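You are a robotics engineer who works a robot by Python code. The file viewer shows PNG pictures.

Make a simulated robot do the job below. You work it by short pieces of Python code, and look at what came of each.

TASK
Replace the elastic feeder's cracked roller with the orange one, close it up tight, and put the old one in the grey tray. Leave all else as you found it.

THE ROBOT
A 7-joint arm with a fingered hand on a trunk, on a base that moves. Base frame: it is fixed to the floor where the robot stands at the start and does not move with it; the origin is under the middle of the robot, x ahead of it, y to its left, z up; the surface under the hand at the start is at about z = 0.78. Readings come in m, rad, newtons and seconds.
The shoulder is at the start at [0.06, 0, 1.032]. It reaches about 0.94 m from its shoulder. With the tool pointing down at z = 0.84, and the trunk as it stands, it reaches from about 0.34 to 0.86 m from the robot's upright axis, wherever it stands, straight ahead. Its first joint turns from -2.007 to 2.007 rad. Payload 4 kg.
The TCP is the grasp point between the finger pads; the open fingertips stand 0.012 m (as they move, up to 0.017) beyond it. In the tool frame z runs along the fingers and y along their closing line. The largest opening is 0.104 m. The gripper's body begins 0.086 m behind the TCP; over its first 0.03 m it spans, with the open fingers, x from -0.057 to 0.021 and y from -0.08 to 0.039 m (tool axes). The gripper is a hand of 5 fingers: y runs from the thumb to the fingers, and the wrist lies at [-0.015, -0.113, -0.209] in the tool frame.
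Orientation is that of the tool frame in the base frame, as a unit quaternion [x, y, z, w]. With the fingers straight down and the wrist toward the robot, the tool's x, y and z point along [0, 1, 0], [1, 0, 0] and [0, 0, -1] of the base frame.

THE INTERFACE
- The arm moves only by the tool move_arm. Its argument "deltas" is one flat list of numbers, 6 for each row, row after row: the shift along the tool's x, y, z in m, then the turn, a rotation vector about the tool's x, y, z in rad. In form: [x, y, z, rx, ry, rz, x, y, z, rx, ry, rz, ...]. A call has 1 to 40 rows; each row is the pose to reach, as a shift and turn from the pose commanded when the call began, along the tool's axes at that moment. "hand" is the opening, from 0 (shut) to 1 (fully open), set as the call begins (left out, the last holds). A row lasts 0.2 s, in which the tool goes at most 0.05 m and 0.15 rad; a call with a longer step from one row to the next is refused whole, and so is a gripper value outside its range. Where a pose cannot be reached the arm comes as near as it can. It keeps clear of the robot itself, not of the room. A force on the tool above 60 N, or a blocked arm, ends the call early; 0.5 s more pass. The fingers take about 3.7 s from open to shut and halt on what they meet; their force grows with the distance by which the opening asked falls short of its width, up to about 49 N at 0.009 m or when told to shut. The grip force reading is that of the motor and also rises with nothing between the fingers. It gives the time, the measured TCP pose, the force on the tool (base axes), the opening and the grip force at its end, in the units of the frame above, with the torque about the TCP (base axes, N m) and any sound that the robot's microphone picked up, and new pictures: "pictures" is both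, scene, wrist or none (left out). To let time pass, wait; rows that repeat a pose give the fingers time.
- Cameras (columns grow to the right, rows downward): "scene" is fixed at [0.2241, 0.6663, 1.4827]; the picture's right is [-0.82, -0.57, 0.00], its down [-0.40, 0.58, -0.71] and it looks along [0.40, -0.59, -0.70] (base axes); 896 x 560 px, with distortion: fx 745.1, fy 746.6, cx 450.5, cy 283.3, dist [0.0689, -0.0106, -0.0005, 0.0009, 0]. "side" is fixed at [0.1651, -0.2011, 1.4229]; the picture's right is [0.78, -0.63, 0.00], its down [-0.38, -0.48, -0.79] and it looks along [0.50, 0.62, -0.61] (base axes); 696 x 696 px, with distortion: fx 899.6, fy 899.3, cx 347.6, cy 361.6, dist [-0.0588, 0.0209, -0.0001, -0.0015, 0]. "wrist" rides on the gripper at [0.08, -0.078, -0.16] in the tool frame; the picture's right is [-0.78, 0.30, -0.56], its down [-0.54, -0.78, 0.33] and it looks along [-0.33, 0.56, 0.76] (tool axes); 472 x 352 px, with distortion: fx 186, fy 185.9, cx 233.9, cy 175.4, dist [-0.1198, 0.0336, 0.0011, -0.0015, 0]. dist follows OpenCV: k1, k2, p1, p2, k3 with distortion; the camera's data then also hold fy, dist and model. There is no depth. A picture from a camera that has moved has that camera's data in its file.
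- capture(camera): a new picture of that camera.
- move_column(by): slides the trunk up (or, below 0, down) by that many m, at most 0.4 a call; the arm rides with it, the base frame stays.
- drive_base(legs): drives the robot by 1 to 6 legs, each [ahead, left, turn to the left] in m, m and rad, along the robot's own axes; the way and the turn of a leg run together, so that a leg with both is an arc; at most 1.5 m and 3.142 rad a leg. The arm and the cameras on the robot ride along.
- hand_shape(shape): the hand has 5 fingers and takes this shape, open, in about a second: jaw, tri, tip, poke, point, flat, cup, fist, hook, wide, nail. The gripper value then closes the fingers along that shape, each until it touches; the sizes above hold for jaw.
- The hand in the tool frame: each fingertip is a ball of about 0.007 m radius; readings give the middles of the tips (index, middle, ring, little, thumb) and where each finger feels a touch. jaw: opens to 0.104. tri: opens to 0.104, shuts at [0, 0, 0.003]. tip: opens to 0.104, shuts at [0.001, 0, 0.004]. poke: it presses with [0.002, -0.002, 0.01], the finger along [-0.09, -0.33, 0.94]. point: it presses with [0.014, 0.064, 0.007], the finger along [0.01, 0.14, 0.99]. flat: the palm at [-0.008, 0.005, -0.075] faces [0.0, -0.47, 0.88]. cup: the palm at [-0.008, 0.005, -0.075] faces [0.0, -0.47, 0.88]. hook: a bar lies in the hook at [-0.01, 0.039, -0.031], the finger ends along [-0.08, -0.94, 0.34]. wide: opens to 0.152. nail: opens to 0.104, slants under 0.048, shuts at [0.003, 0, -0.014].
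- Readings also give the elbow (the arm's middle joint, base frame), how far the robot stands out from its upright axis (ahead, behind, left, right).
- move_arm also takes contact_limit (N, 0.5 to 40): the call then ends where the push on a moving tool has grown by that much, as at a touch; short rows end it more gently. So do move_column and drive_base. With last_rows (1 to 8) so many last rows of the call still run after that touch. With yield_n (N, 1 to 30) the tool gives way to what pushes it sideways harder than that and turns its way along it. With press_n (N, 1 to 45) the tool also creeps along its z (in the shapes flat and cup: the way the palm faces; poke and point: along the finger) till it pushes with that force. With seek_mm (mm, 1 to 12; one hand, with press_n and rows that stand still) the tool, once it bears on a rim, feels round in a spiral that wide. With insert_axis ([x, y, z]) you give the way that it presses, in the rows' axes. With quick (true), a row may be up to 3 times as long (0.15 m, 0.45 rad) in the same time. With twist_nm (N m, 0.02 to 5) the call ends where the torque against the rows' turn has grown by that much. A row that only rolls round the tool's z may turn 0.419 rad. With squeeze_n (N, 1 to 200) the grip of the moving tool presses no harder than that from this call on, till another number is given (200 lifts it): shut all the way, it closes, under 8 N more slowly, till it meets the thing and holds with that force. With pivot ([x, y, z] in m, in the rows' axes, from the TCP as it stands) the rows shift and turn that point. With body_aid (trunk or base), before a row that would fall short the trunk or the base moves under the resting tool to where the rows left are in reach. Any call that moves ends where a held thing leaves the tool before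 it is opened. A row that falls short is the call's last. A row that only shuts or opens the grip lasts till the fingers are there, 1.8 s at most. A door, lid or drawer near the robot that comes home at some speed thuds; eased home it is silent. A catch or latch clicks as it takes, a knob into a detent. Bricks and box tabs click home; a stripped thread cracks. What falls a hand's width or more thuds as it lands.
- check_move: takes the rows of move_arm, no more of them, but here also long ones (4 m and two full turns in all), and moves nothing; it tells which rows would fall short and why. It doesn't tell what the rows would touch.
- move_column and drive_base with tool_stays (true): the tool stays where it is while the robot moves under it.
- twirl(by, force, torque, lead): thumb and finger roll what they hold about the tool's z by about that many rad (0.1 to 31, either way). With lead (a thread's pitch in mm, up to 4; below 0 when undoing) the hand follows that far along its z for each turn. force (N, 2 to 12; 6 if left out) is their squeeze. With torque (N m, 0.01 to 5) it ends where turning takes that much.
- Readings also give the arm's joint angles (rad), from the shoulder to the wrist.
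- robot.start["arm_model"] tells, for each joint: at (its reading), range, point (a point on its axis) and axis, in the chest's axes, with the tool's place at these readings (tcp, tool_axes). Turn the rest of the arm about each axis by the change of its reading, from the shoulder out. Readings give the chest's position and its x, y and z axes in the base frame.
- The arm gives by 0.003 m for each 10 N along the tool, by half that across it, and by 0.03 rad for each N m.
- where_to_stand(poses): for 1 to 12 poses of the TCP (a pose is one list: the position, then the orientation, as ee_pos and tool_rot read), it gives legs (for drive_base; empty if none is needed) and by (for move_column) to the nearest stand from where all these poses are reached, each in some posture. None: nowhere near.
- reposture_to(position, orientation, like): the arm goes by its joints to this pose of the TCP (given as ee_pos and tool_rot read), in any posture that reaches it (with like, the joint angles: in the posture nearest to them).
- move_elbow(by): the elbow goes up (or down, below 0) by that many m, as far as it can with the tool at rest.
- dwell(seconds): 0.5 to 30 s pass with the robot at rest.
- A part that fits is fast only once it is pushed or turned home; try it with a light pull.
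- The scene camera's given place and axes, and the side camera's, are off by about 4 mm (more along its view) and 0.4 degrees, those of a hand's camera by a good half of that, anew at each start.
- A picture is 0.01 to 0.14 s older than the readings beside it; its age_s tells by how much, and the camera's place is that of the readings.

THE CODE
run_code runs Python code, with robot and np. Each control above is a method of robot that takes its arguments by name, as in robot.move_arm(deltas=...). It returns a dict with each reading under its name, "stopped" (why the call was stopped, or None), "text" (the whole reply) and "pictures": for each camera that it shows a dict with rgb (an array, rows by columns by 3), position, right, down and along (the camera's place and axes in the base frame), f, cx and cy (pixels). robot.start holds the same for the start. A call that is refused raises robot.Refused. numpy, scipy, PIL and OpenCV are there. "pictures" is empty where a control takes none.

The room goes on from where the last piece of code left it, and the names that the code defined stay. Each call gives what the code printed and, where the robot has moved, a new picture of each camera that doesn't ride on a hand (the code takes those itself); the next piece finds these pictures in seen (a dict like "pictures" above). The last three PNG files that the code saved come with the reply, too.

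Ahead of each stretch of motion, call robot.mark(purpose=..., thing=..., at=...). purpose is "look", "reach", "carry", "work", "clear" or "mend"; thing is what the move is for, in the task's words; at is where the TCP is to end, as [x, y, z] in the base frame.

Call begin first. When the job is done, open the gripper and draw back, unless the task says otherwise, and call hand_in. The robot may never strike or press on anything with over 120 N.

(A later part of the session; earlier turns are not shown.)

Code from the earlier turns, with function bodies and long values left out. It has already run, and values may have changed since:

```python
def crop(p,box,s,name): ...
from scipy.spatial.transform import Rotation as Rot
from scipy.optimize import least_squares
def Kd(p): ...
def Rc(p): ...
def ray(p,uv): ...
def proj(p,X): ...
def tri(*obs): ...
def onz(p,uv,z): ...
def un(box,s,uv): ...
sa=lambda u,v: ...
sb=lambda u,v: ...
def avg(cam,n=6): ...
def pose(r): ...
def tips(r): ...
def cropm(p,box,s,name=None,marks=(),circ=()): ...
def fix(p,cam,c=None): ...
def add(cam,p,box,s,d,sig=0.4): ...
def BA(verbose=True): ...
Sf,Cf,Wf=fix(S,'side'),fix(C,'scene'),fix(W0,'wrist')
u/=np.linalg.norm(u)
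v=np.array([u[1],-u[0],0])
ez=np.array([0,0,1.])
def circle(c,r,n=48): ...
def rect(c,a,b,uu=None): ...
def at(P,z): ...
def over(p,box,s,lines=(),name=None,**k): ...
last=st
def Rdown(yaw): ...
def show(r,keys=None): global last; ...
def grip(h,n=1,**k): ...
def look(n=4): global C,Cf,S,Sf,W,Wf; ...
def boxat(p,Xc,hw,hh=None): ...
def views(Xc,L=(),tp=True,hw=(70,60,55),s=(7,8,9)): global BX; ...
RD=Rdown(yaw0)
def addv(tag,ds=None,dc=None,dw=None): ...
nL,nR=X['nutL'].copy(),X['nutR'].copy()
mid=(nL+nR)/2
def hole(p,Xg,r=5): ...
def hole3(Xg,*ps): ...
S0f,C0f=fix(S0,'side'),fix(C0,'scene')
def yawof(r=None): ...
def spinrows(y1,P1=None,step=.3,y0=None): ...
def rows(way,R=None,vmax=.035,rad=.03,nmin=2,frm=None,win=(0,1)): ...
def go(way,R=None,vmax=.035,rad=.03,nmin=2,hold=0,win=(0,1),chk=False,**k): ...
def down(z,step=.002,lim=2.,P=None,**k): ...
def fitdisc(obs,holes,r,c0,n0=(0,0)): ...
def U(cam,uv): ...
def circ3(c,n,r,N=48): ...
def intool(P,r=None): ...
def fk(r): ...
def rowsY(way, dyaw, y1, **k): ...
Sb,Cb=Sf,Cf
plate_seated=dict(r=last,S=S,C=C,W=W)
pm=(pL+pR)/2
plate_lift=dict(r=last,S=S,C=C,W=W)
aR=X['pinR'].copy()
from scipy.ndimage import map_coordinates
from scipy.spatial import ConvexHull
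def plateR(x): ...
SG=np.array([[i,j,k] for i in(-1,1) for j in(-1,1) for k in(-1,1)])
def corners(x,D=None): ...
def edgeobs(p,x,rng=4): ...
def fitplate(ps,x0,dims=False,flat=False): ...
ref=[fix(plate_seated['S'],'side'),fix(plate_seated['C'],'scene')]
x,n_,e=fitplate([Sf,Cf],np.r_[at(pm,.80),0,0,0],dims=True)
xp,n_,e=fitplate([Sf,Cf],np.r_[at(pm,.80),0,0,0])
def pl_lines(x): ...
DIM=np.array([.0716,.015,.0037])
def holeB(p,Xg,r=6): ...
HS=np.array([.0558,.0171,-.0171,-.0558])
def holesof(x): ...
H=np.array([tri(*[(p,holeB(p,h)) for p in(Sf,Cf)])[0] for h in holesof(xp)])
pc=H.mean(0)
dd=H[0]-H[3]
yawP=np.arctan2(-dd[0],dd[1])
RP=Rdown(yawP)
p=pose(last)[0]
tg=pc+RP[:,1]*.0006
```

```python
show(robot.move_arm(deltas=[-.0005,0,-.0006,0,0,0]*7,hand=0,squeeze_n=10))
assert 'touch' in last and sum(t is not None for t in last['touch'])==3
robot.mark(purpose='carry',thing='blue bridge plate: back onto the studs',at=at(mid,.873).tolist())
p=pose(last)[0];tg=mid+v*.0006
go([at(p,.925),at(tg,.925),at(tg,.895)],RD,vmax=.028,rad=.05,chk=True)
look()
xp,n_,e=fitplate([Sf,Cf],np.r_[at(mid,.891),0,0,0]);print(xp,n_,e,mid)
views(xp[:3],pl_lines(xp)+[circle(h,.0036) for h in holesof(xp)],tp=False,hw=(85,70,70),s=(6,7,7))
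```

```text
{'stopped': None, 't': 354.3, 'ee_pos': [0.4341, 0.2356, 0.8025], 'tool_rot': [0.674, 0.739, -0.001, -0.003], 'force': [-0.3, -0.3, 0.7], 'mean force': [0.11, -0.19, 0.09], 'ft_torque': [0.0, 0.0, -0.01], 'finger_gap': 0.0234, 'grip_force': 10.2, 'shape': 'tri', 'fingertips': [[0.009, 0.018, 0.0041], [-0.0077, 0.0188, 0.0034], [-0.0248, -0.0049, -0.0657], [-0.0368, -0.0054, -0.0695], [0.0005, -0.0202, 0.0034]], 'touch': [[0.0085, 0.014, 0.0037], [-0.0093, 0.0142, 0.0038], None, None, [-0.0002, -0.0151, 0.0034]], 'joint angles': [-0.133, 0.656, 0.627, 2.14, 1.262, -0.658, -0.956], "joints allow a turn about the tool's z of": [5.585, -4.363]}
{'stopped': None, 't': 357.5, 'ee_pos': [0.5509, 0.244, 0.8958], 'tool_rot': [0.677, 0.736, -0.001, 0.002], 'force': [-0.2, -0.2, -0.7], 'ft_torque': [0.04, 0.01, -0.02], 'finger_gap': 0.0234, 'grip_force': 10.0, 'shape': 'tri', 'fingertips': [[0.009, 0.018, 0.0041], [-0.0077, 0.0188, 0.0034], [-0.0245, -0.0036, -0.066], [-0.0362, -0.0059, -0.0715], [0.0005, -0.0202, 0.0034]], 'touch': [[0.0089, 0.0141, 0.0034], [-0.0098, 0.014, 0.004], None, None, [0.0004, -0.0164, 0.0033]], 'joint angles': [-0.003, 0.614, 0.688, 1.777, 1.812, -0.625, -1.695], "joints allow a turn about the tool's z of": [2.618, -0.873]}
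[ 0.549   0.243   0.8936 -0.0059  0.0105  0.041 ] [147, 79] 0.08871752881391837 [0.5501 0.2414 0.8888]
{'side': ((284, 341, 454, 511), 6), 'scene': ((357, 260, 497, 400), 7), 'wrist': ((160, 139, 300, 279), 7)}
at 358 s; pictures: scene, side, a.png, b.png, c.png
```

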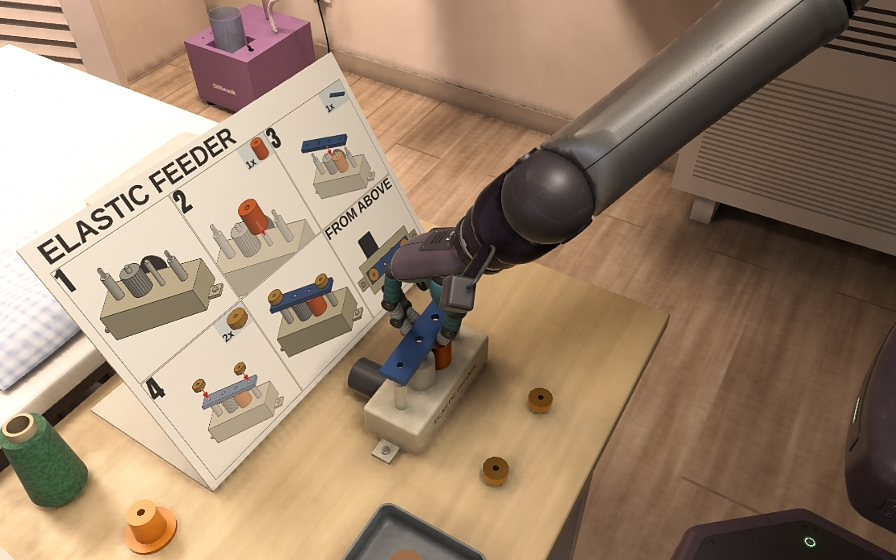

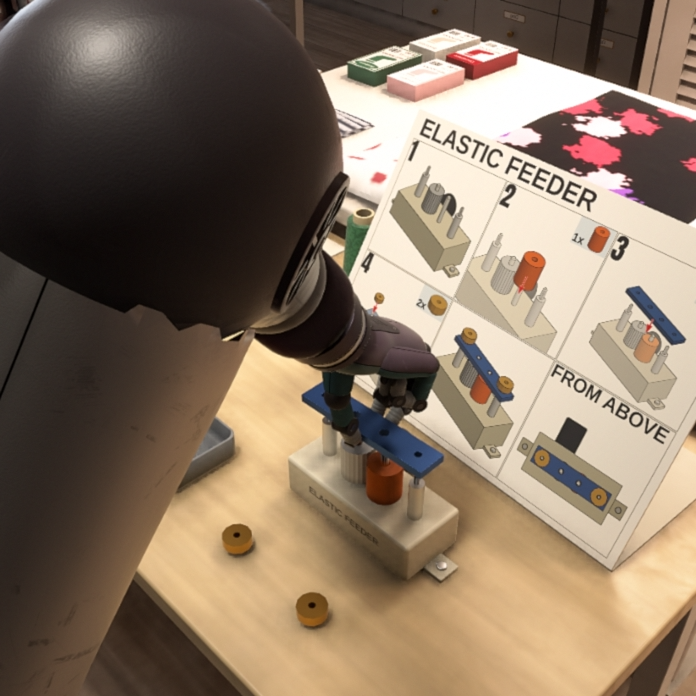

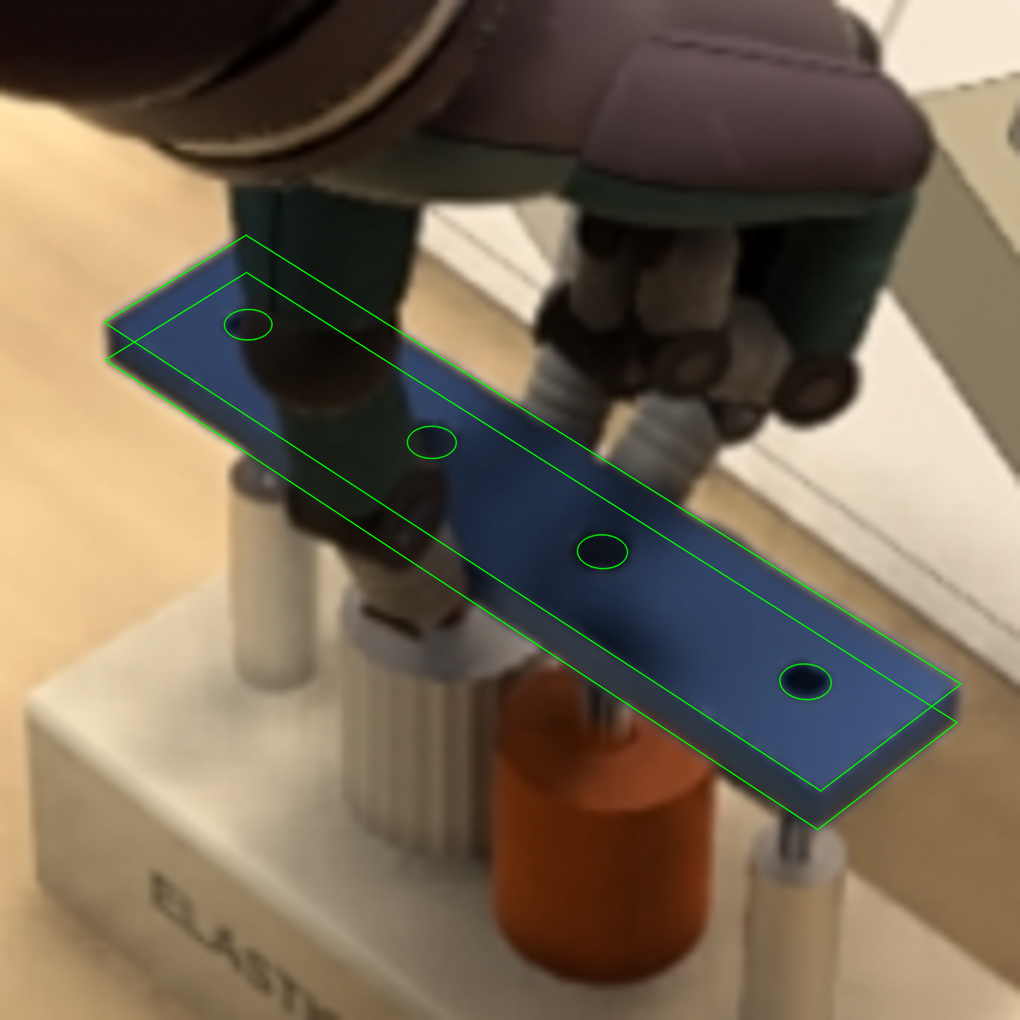

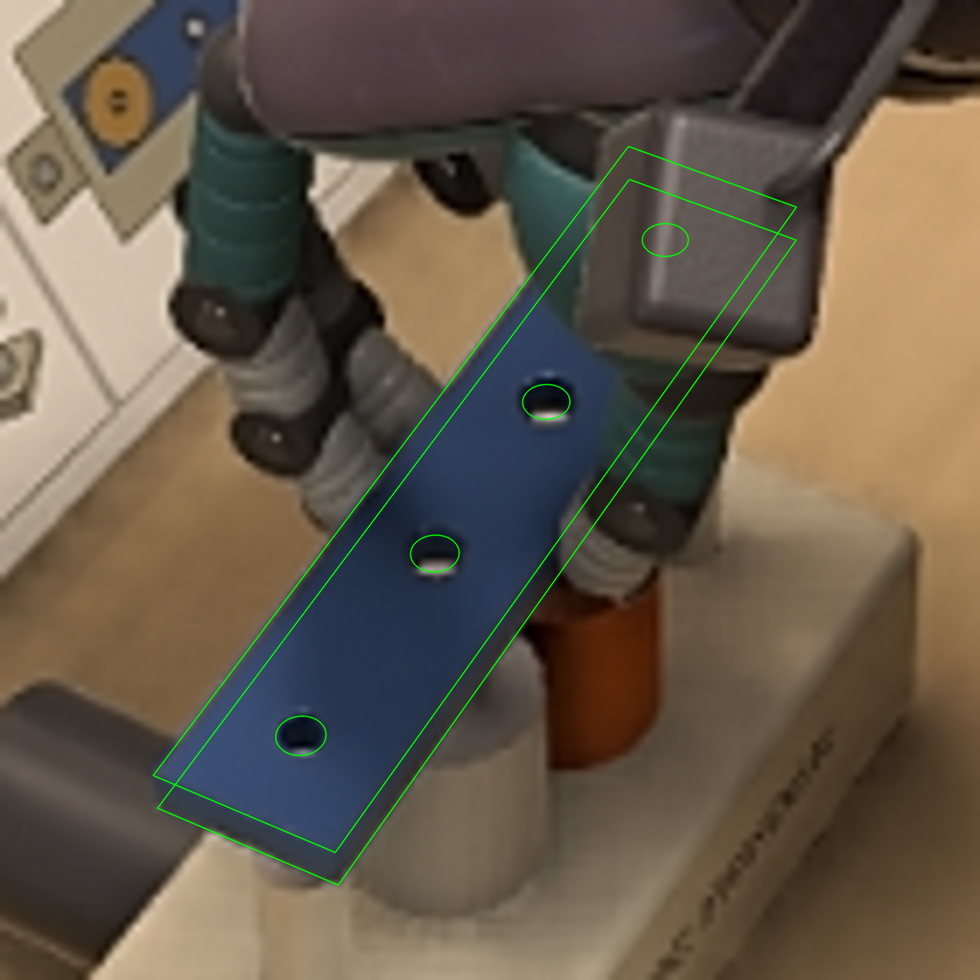

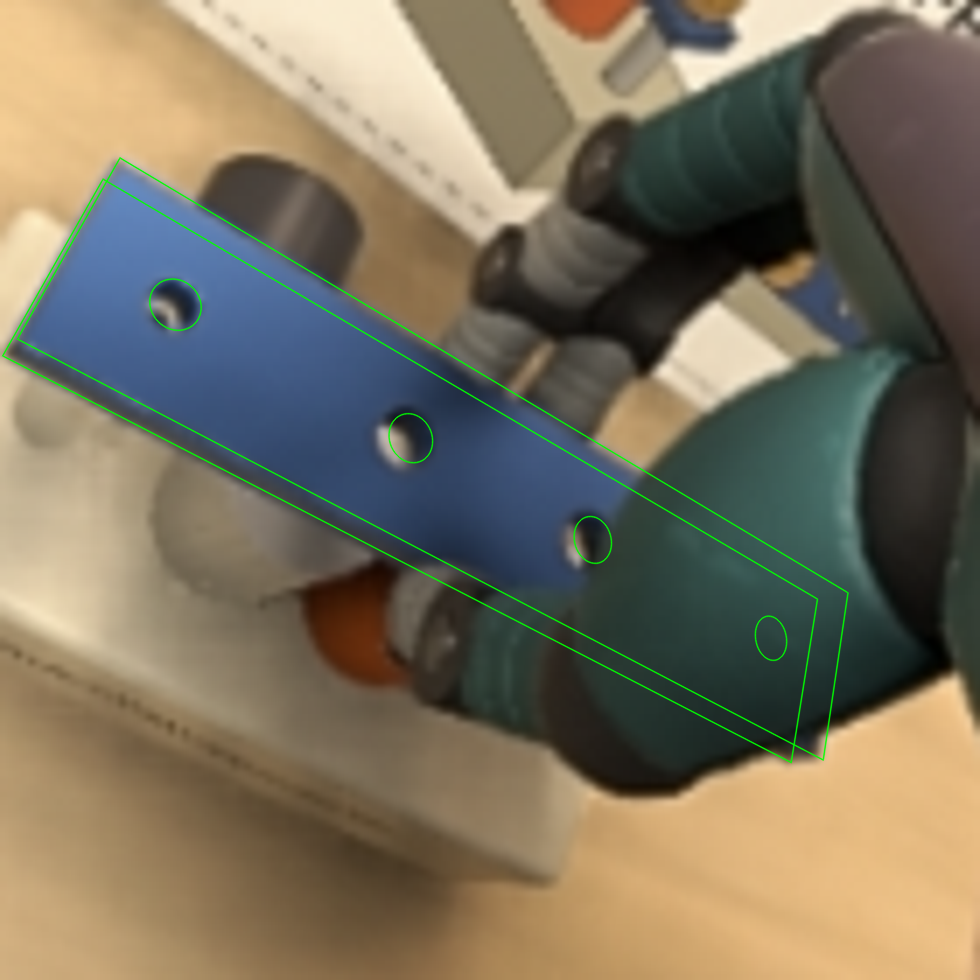

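```python
refs=[fitplate(ps,np.r_[at(mid,.8695),0,0,0])[0] for ps in([S0f,C0f],[Sb,Cb],ref)];print(np.array(refs))
xr=np.r_[.5502,.2415,.8692,0,0,.001]
def platemove(xp,z,n=4,**k):
    p0,R0=pose(last);dR=Rot.from_rotvec([0,0,xr[5]-xp[5]])
    p1=at(xr,z)+dR.apply(p0-xp[:3])
    D=np.r_[R0.T@(p1-p0),R0.T@dR.as_rotvec()];print(D)
    return show(robot.move_arm(deltas=np.array([D*(.5-.5*np.cos(np.pi*i/n)) for i in range(1,n+1)]).ravel().tolist(),**k))
platemove(xp,.8876)
look()
xp,n_,e=fitplate([Sf,Cf],np.r_[at(mid,.8876),0,0,0]);print(xp,n_,e,holesof(xp)[[0,3]]-[nL,nR])
views(xp[:3],pl_lines(xp)+[circle(h,.0036) for h in holesof(xp)],tp=False,hw=(85,70,70),s=(6,7,7))
```

```text
[[ 0.5503  0.2414  0.8694 -0.0036  0.0125 -0.0002]
 [ 0.5502  0.2413  0.8694 -0.0076  0.0016 -0.0017]
 [ 0.5498  0.2416  0.8695 -0.0016  0.0214 -0.0004]]
[-0.0017  0.0011  0.006   0.0002 -0.      0.04  ]
{'stopped': None, 't': 358.9, 'ee_pos': [0.5504, 0.2413, 0.8902], 'tool_rot': [0.693, 0.721, 0.001, 0.002], 'force': [-0.7, -0.2, 0.1], 'ft_torque': [-0.02, -0.02, -0.01], 'finger_gap': 0.0234, 'grip_force': 9.8, 'shape': 'tri', 'fingertips': [[0.009, 0.018, 0.0041], [-0.0077, 0.0188, 0.0034], [-0.0245, -0.0036, -0.066], [-0.0362, -0.0059, -0.0715], [0.0005, -0.0202, 0.0034]], 'touch': [[0.0089, 0.0135, 0.0036], [-0.0092, 0.0143, 0.0038], None, None, [0.0008, -0.0161, 0.0029]], 'joint angles': [-0.024, 0.625, 0.665, 1.778, 1.787, -0.641, -1.628], "joints allow a turn about the tool's z of": [5.585, -0.873]}
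[ 0.5497  0.2397  0.8865 -0.0048  0.009  -0.0045] [123, 74] 0.08377849653242611 [[-0.0001 -0.0016  0.0012]
 [-0.0006 -0.0017  0.0016]]
{'side': ((287, 349, 457, 519), 6), 'scene': ((358, 262, 498, 402), 7), 'wrist': ((158, 139, 298, 279), 7)}
at 359 s; pictures: scene, side, a.png, b.png, c.png
```

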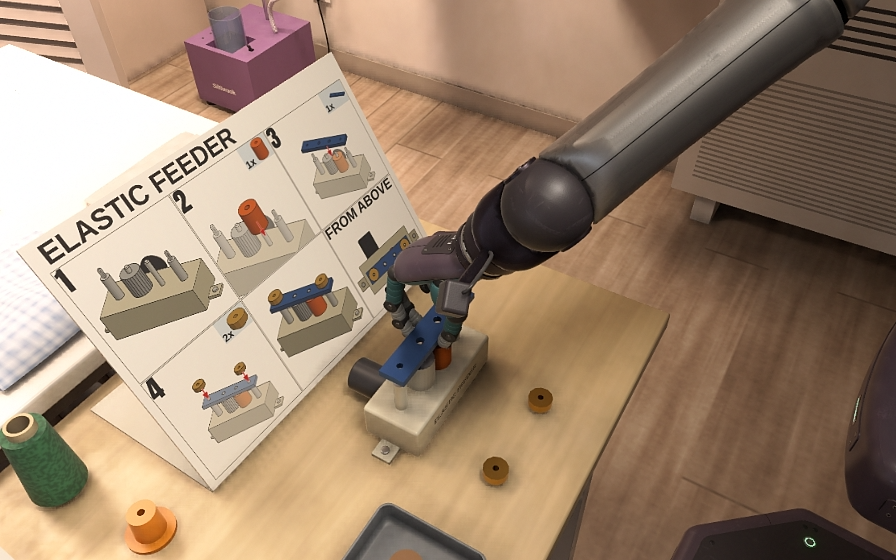

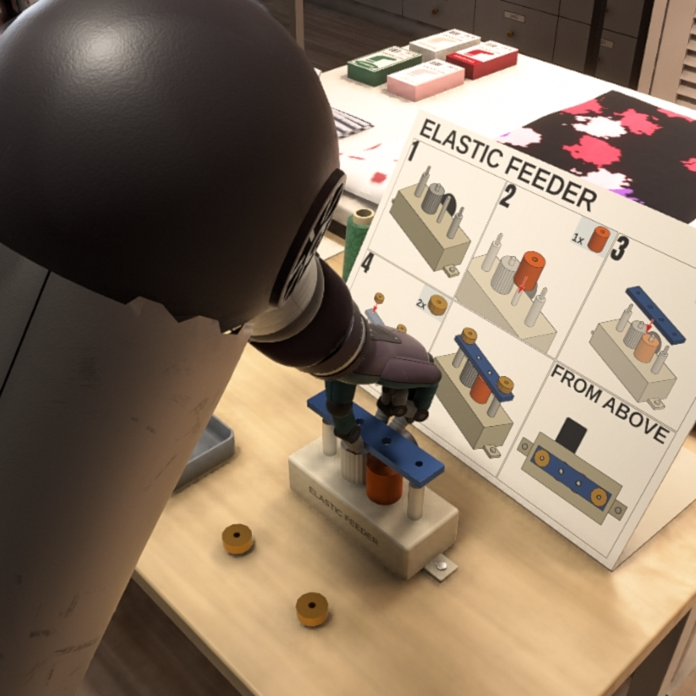

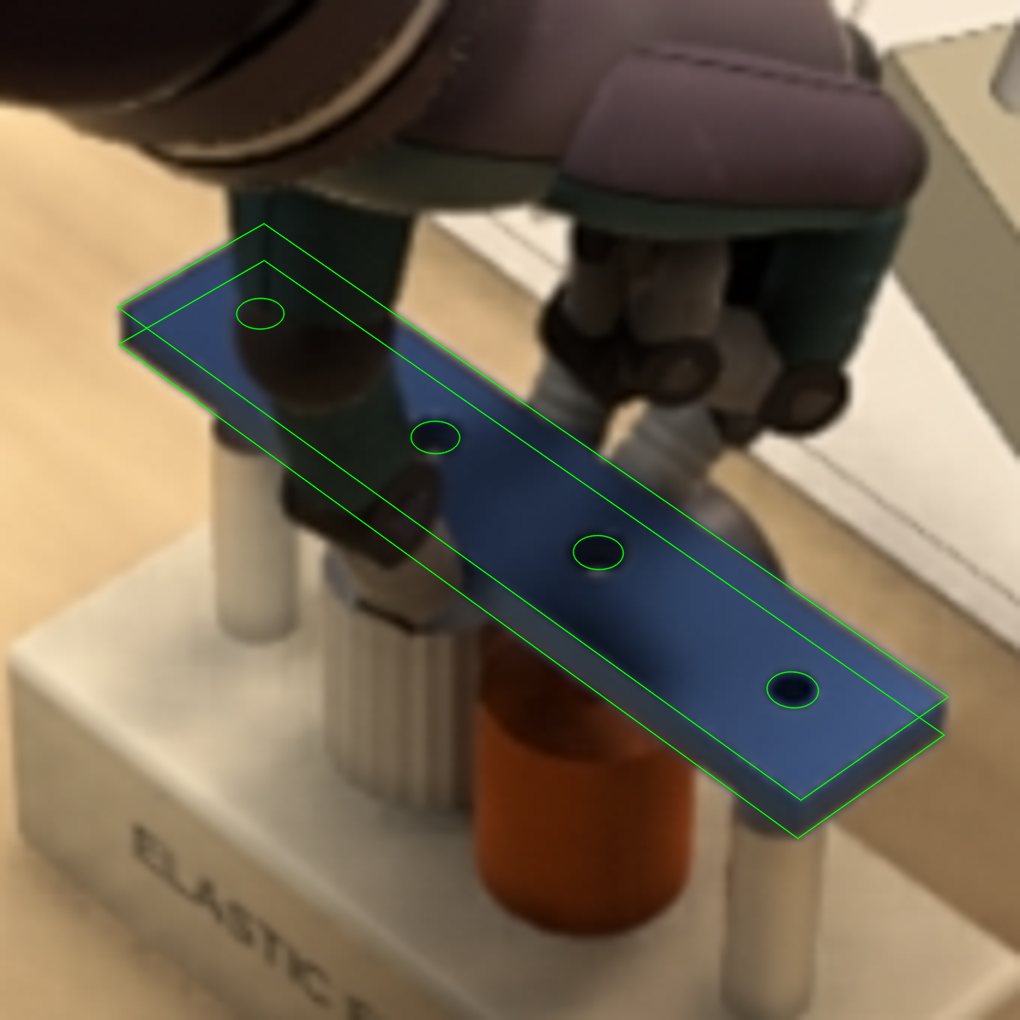

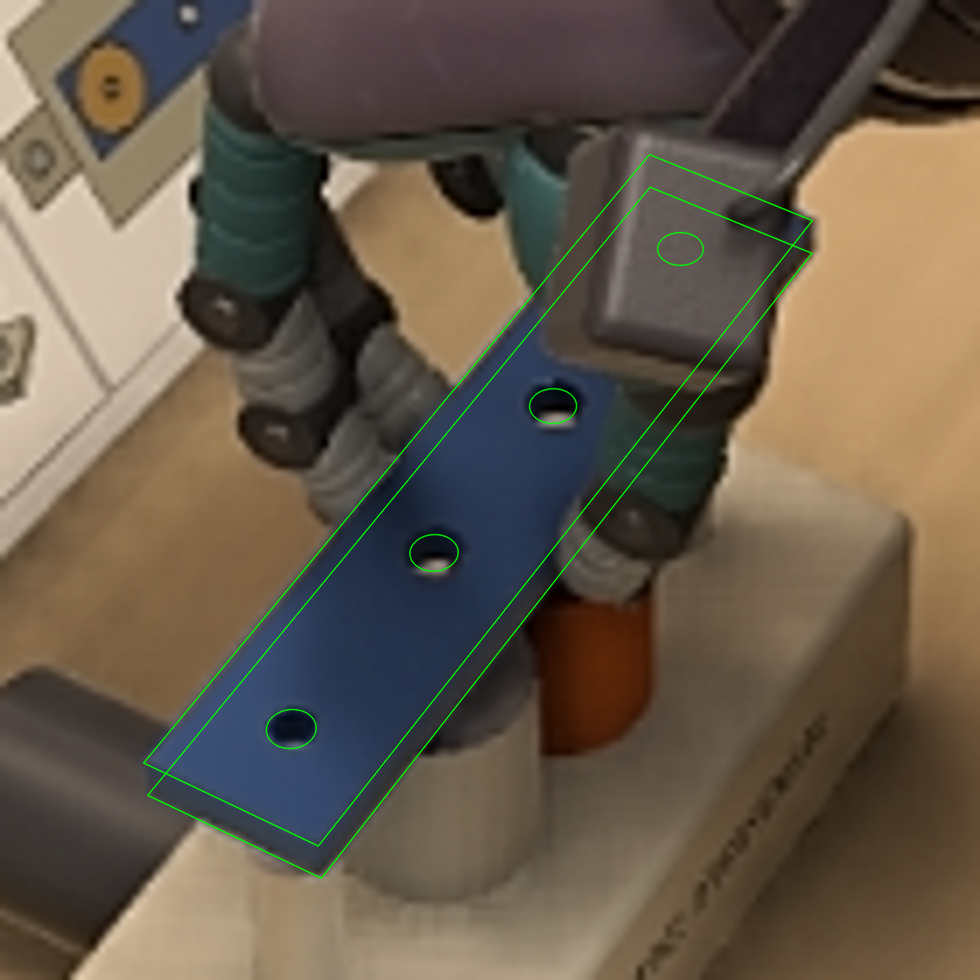

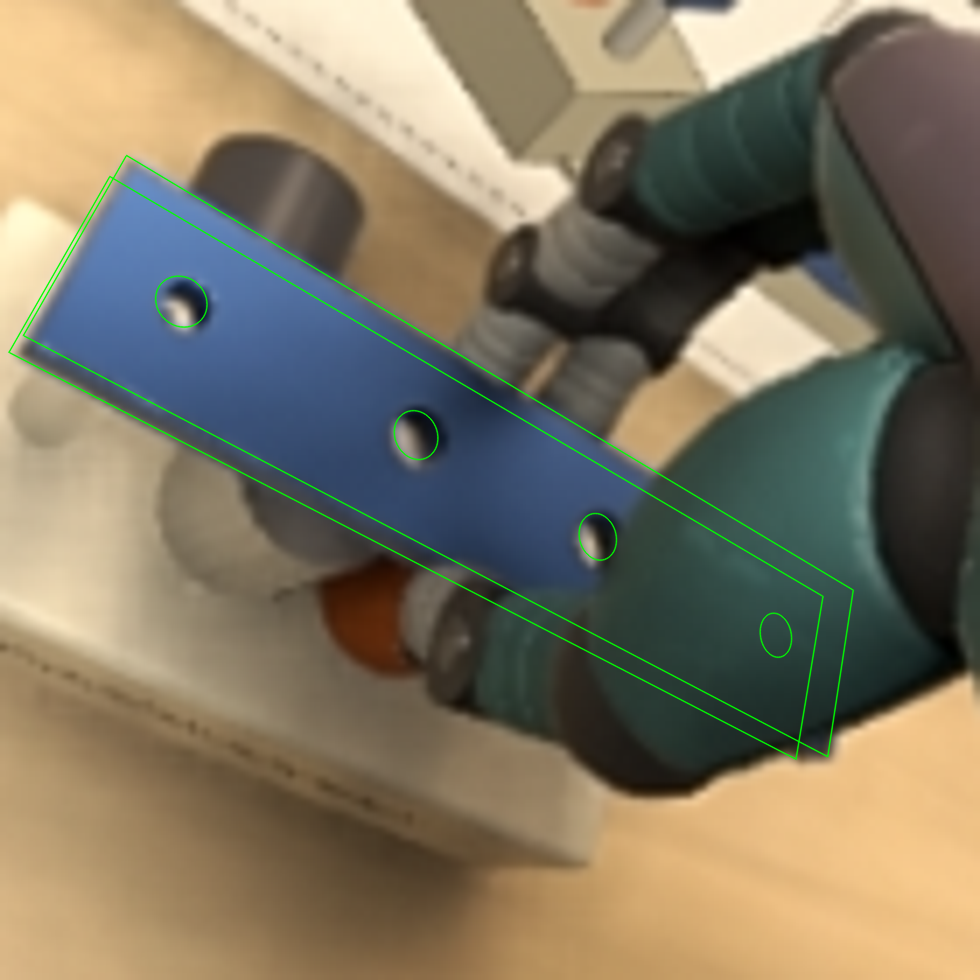

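```python
def nudge(d,dyaw=0,n=2,**k):
    R0=pose(last)[1];D=np.r_[R0.T@np.array(d,float),R0.T@np.array([0,0,dyaw])]
    return show(robot.move_arm(deltas=np.array([D*i/n for i in range(1,n+1)]).ravel().tolist(),**k))
nudge([.0003,.0012,0],.003)
look()
xp,n_,e=fitplate([Sf,Cf],np.r_[at(mid,.8866),0,0,0]);print(xp,n_,e,holesof(xp)[[0,3]]-[nL,nR])
```

```text
{'stopped': None, 't': 359.5, 'ee_pos': [0.5512, 0.2423, 0.8898], 'tool_rot': [0.693, 0.721, 0.0, 0.003], 'force': [0.1, -0.2, -0.5], 'ft_torque': [0.0, -0.01, -0.03], 'finger_gap': 0.0234, 'grip_force': 10.1, 'shape': 'tri', 'fingertips': [[0.009, 0.018, 0.0041], [-0.0077, 0.0188, 0.0034], [-0.0245, -0.0036, -0.066], [-0.0362, -0.0059, -0.0715], [0.0005, -0.0202, 0.0034]], 'touch': [[0.0091, 0.0139, 0.0039], [-0.0094, 0.0144, 0.0036], None, None, [-0.0004, -0.0163, 0.0033]], 'joint angles': [-0.028, 0.625, 0.665, 1.777, 1.789, -0.644, -1.628], "joints allow a turn about the tool's z of": [5.585, -0.873]}
[ 0.5494  0.2409  0.8864 -0.0063  0.0138 -0.0038] [121, 76] 0.09341515842741219 [[-0.0004 -0.0004  0.0011]
 [-0.0009 -0.0005  0.0016]]
at 360 s; pictures: scene, side
```

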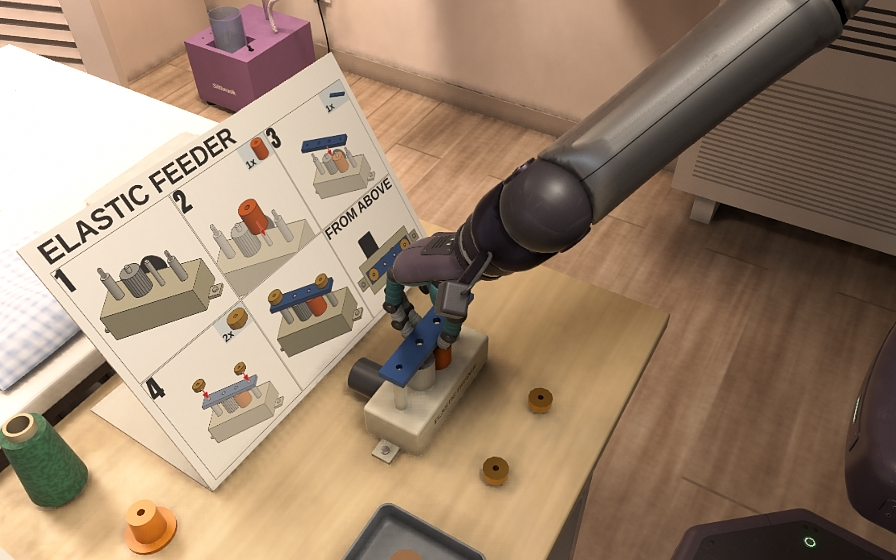

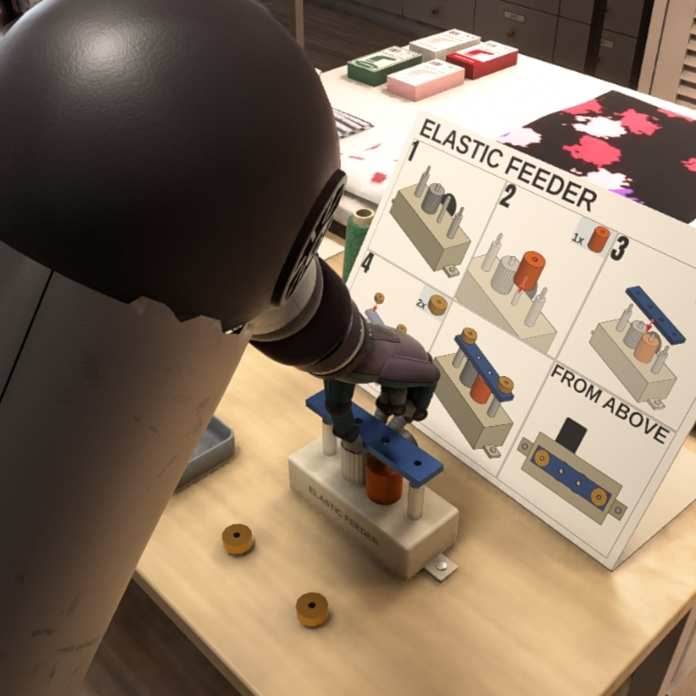

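```python
def slip(d,dz,step=.001,dyaw=0,lim=2.5,**k):
    R0=pose(last)[1];n=int(np.ceil(abs(dz)/step))
    rw=[np.r_[R0.T@(np.array(d,float)+[0,0,dz*i/n]),R0.T@np.array([0,0,dyaw])] for i in ([.3]+list(range(1,n+1)))]
    return show(robot.move_arm(deltas=np.ravel(rw).tolist(),contact_limit=lim,**k))
slip([.0007,.0005,0],-.0065,dyaw=.003)
look()
xp,n_,e=fitplate([Sf,Cf],np.r_[at(mid,.881),0,0,0]);print(xp,n_,e,holesof(xp)[[0,3]]-[nL,nR])
views(xp[:3],pl_lines(xp),tp=False,hw=(85,70,70),s=(6,7,7))
```

```text
{'stopped': None, 't': 361.6, 'ee_pos': [0.5522, 0.2427, 0.8836], 'tool_rot': [0.689, 0.724, 0.0, 0.002], 'force': [-0.4, -1.9, -0.6], 'ft_torque': [-0.03, -0.02, 0.03], 'finger_gap': 0.0234, 'grip_force': 10.0, 'shape': 'tri', 'fingertips': [[0.009, 0.018, 0.0041], [-0.0077, 0.0188, 0.0034], [-0.0245, -0.0036, -0.066], [-0.0362, -0.0059, -0.0715], [0.0014, -0.0205, 0.0031]], 'touch': [[0.0087, 0.0137, 0.0042], [-0.0091, 0.0148, 0.0041], None, None, [0.0012, -0.016, 0.0029]], 'joint angles': [-0.033, 0.641, 0.658, 1.773, 1.77, -0.635, -1.62], "joints allow a turn about the tool's z of": [5.585, -0.873]}
[ 0.5506  0.2423  0.8808  0.0004  0.0106 -0.0057] [121, 76] 0.07745208715118815 [[ 0.0009  0.001  -0.0042]
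 [ 0.0002  0.0008 -0.0044]]
{'side': ((286, 352, 456, 522), 6), 'scene': ((356, 267, 496, 407), 7), 'wrist': ((159, 139, 299, 279), 7)}
at 362 s; pictures: scene, side, a.png, b.png, c.png
```

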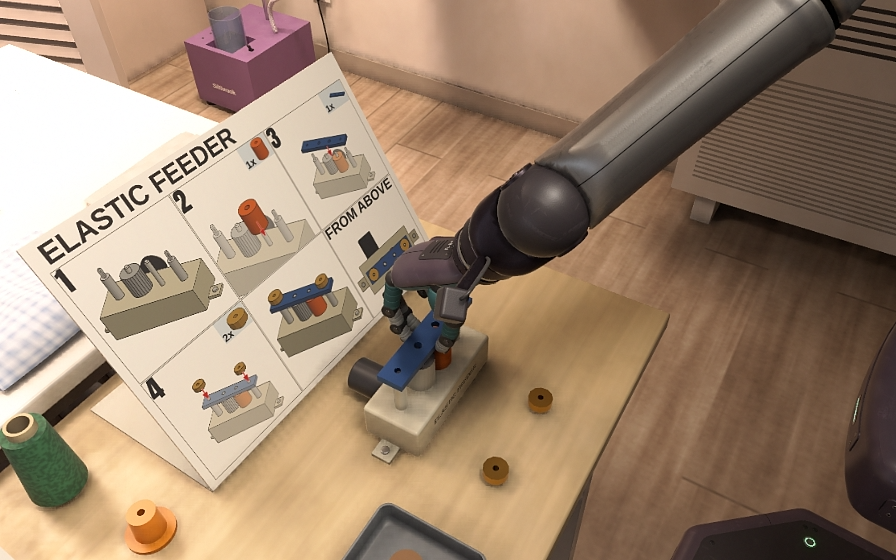

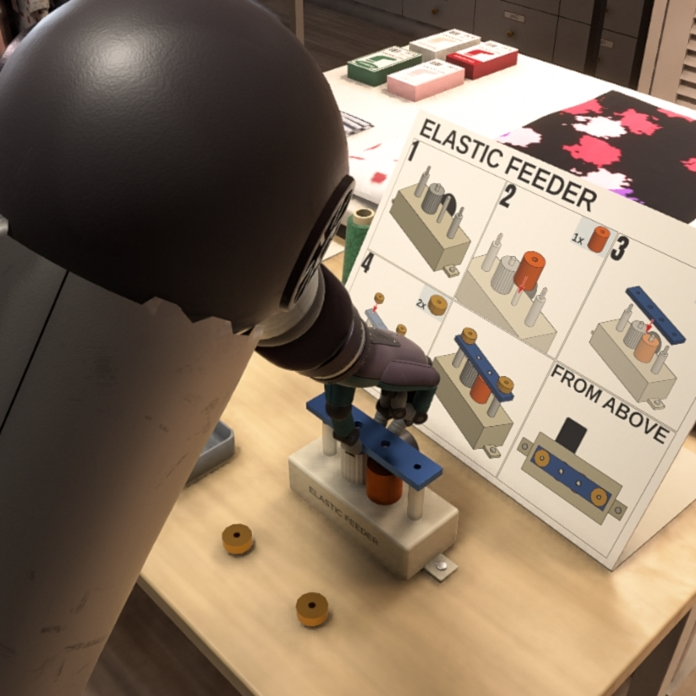

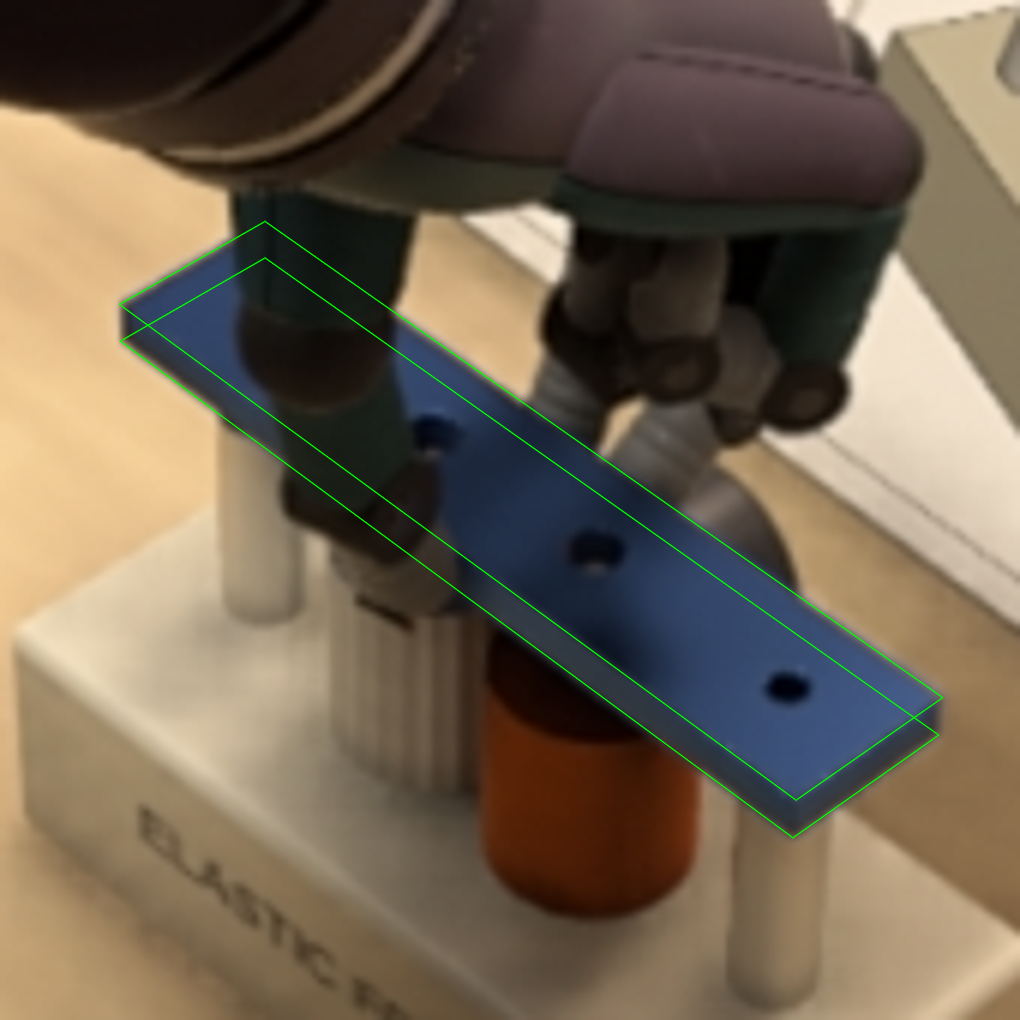

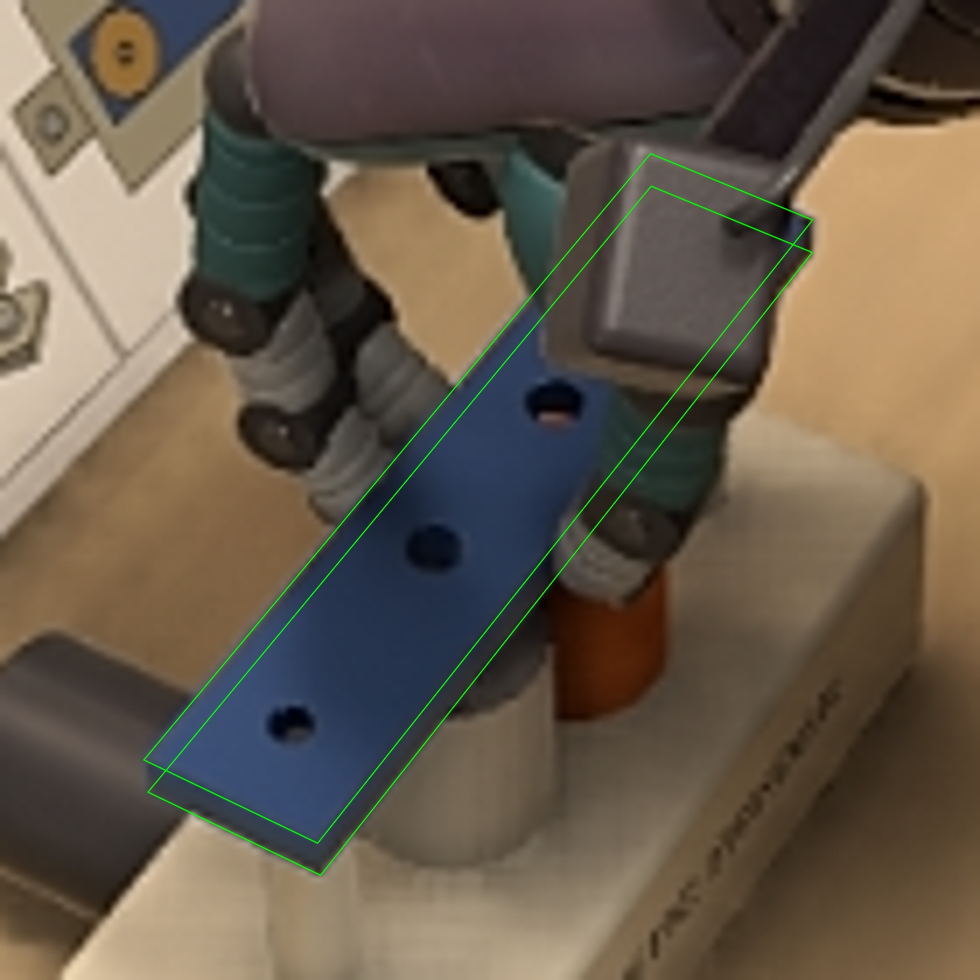

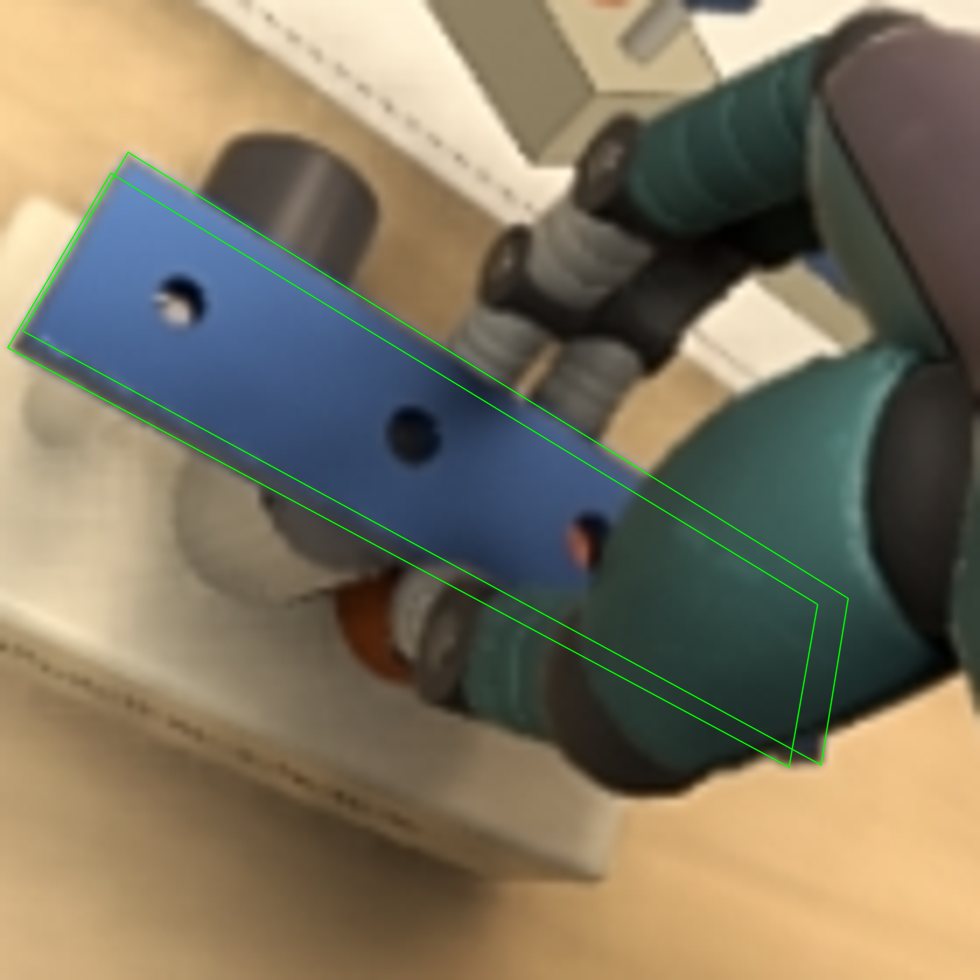

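```python
slip([-.0004,-.0006,0],-.015,step=.0015,lim=4)
look()
xp,n_,e=fitplate([Sf,Cf],np.r_[at(mid,pose(last)[0][2]-.003),0,0,0]);print(xp,n_,e,holesof(xp)[[0,3]]-[nL,nR])
views(xp[:3],[],tp=False,hw=(85,70,70),s=(6,7,7))
```

```text
{'stopped': "stopped in row 11: the force on the tool changed by as much as was asked; the commanded pose now lies on the row's line, as far along as the tool got", 't': 364.4, 'ee_pos': [0.5527, 0.2418, 0.8722], 'tool_rot': [0.689, 0.724, 0.0, 0.002], 'force': [-0.1, -0.6, 0.9], 'ft_torque': [0.0, -0.01, 0.0], 'finger_gap': 0.0235, 'grip_force': 9.8, 'shape': 'tri', 'fingertips': [[0.009, 0.018, 0.0041], [-0.0077, 0.0188, 0.0034], [-0.0245, -0.0036, -0.066], [-0.0362, -0.0059, -0.0715], [0.0014, -0.0205, 0.0031]], 'touch': [[0.0088, 0.014, 0.0041], [-0.0092, 0.0137, 0.0036], None, None, [0.0008, -0.016, 0.0028]], 'joint angles': [-0.045, 0.661, 0.639, 1.778, 1.731, -0.625, -1.581], "joints allow a turn about the tool's z of": [5.585, -0.873], 'stopped in row 11': "the force on the tool changed by as much as was asked; the commanded pose now lies on the row's line, as far along as the tool got"}
[ 0.5507  0.2421  0.8694 -0.0015  0.0094 -0.0035] [116, 82] 0.08415646774783817 [[ 0.0009  0.0008 -0.0157]
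 [ 0.0004  0.0007 -0.0157]]
{'side': ((286, 361, 456, 531), 6), 'scene': ((357, 274, 497, 414), 7), 'wrist': ((158, 139, 298, 279), 7)}
at 364 s; pictures: scene, side, a.png, b.png, c.png
```

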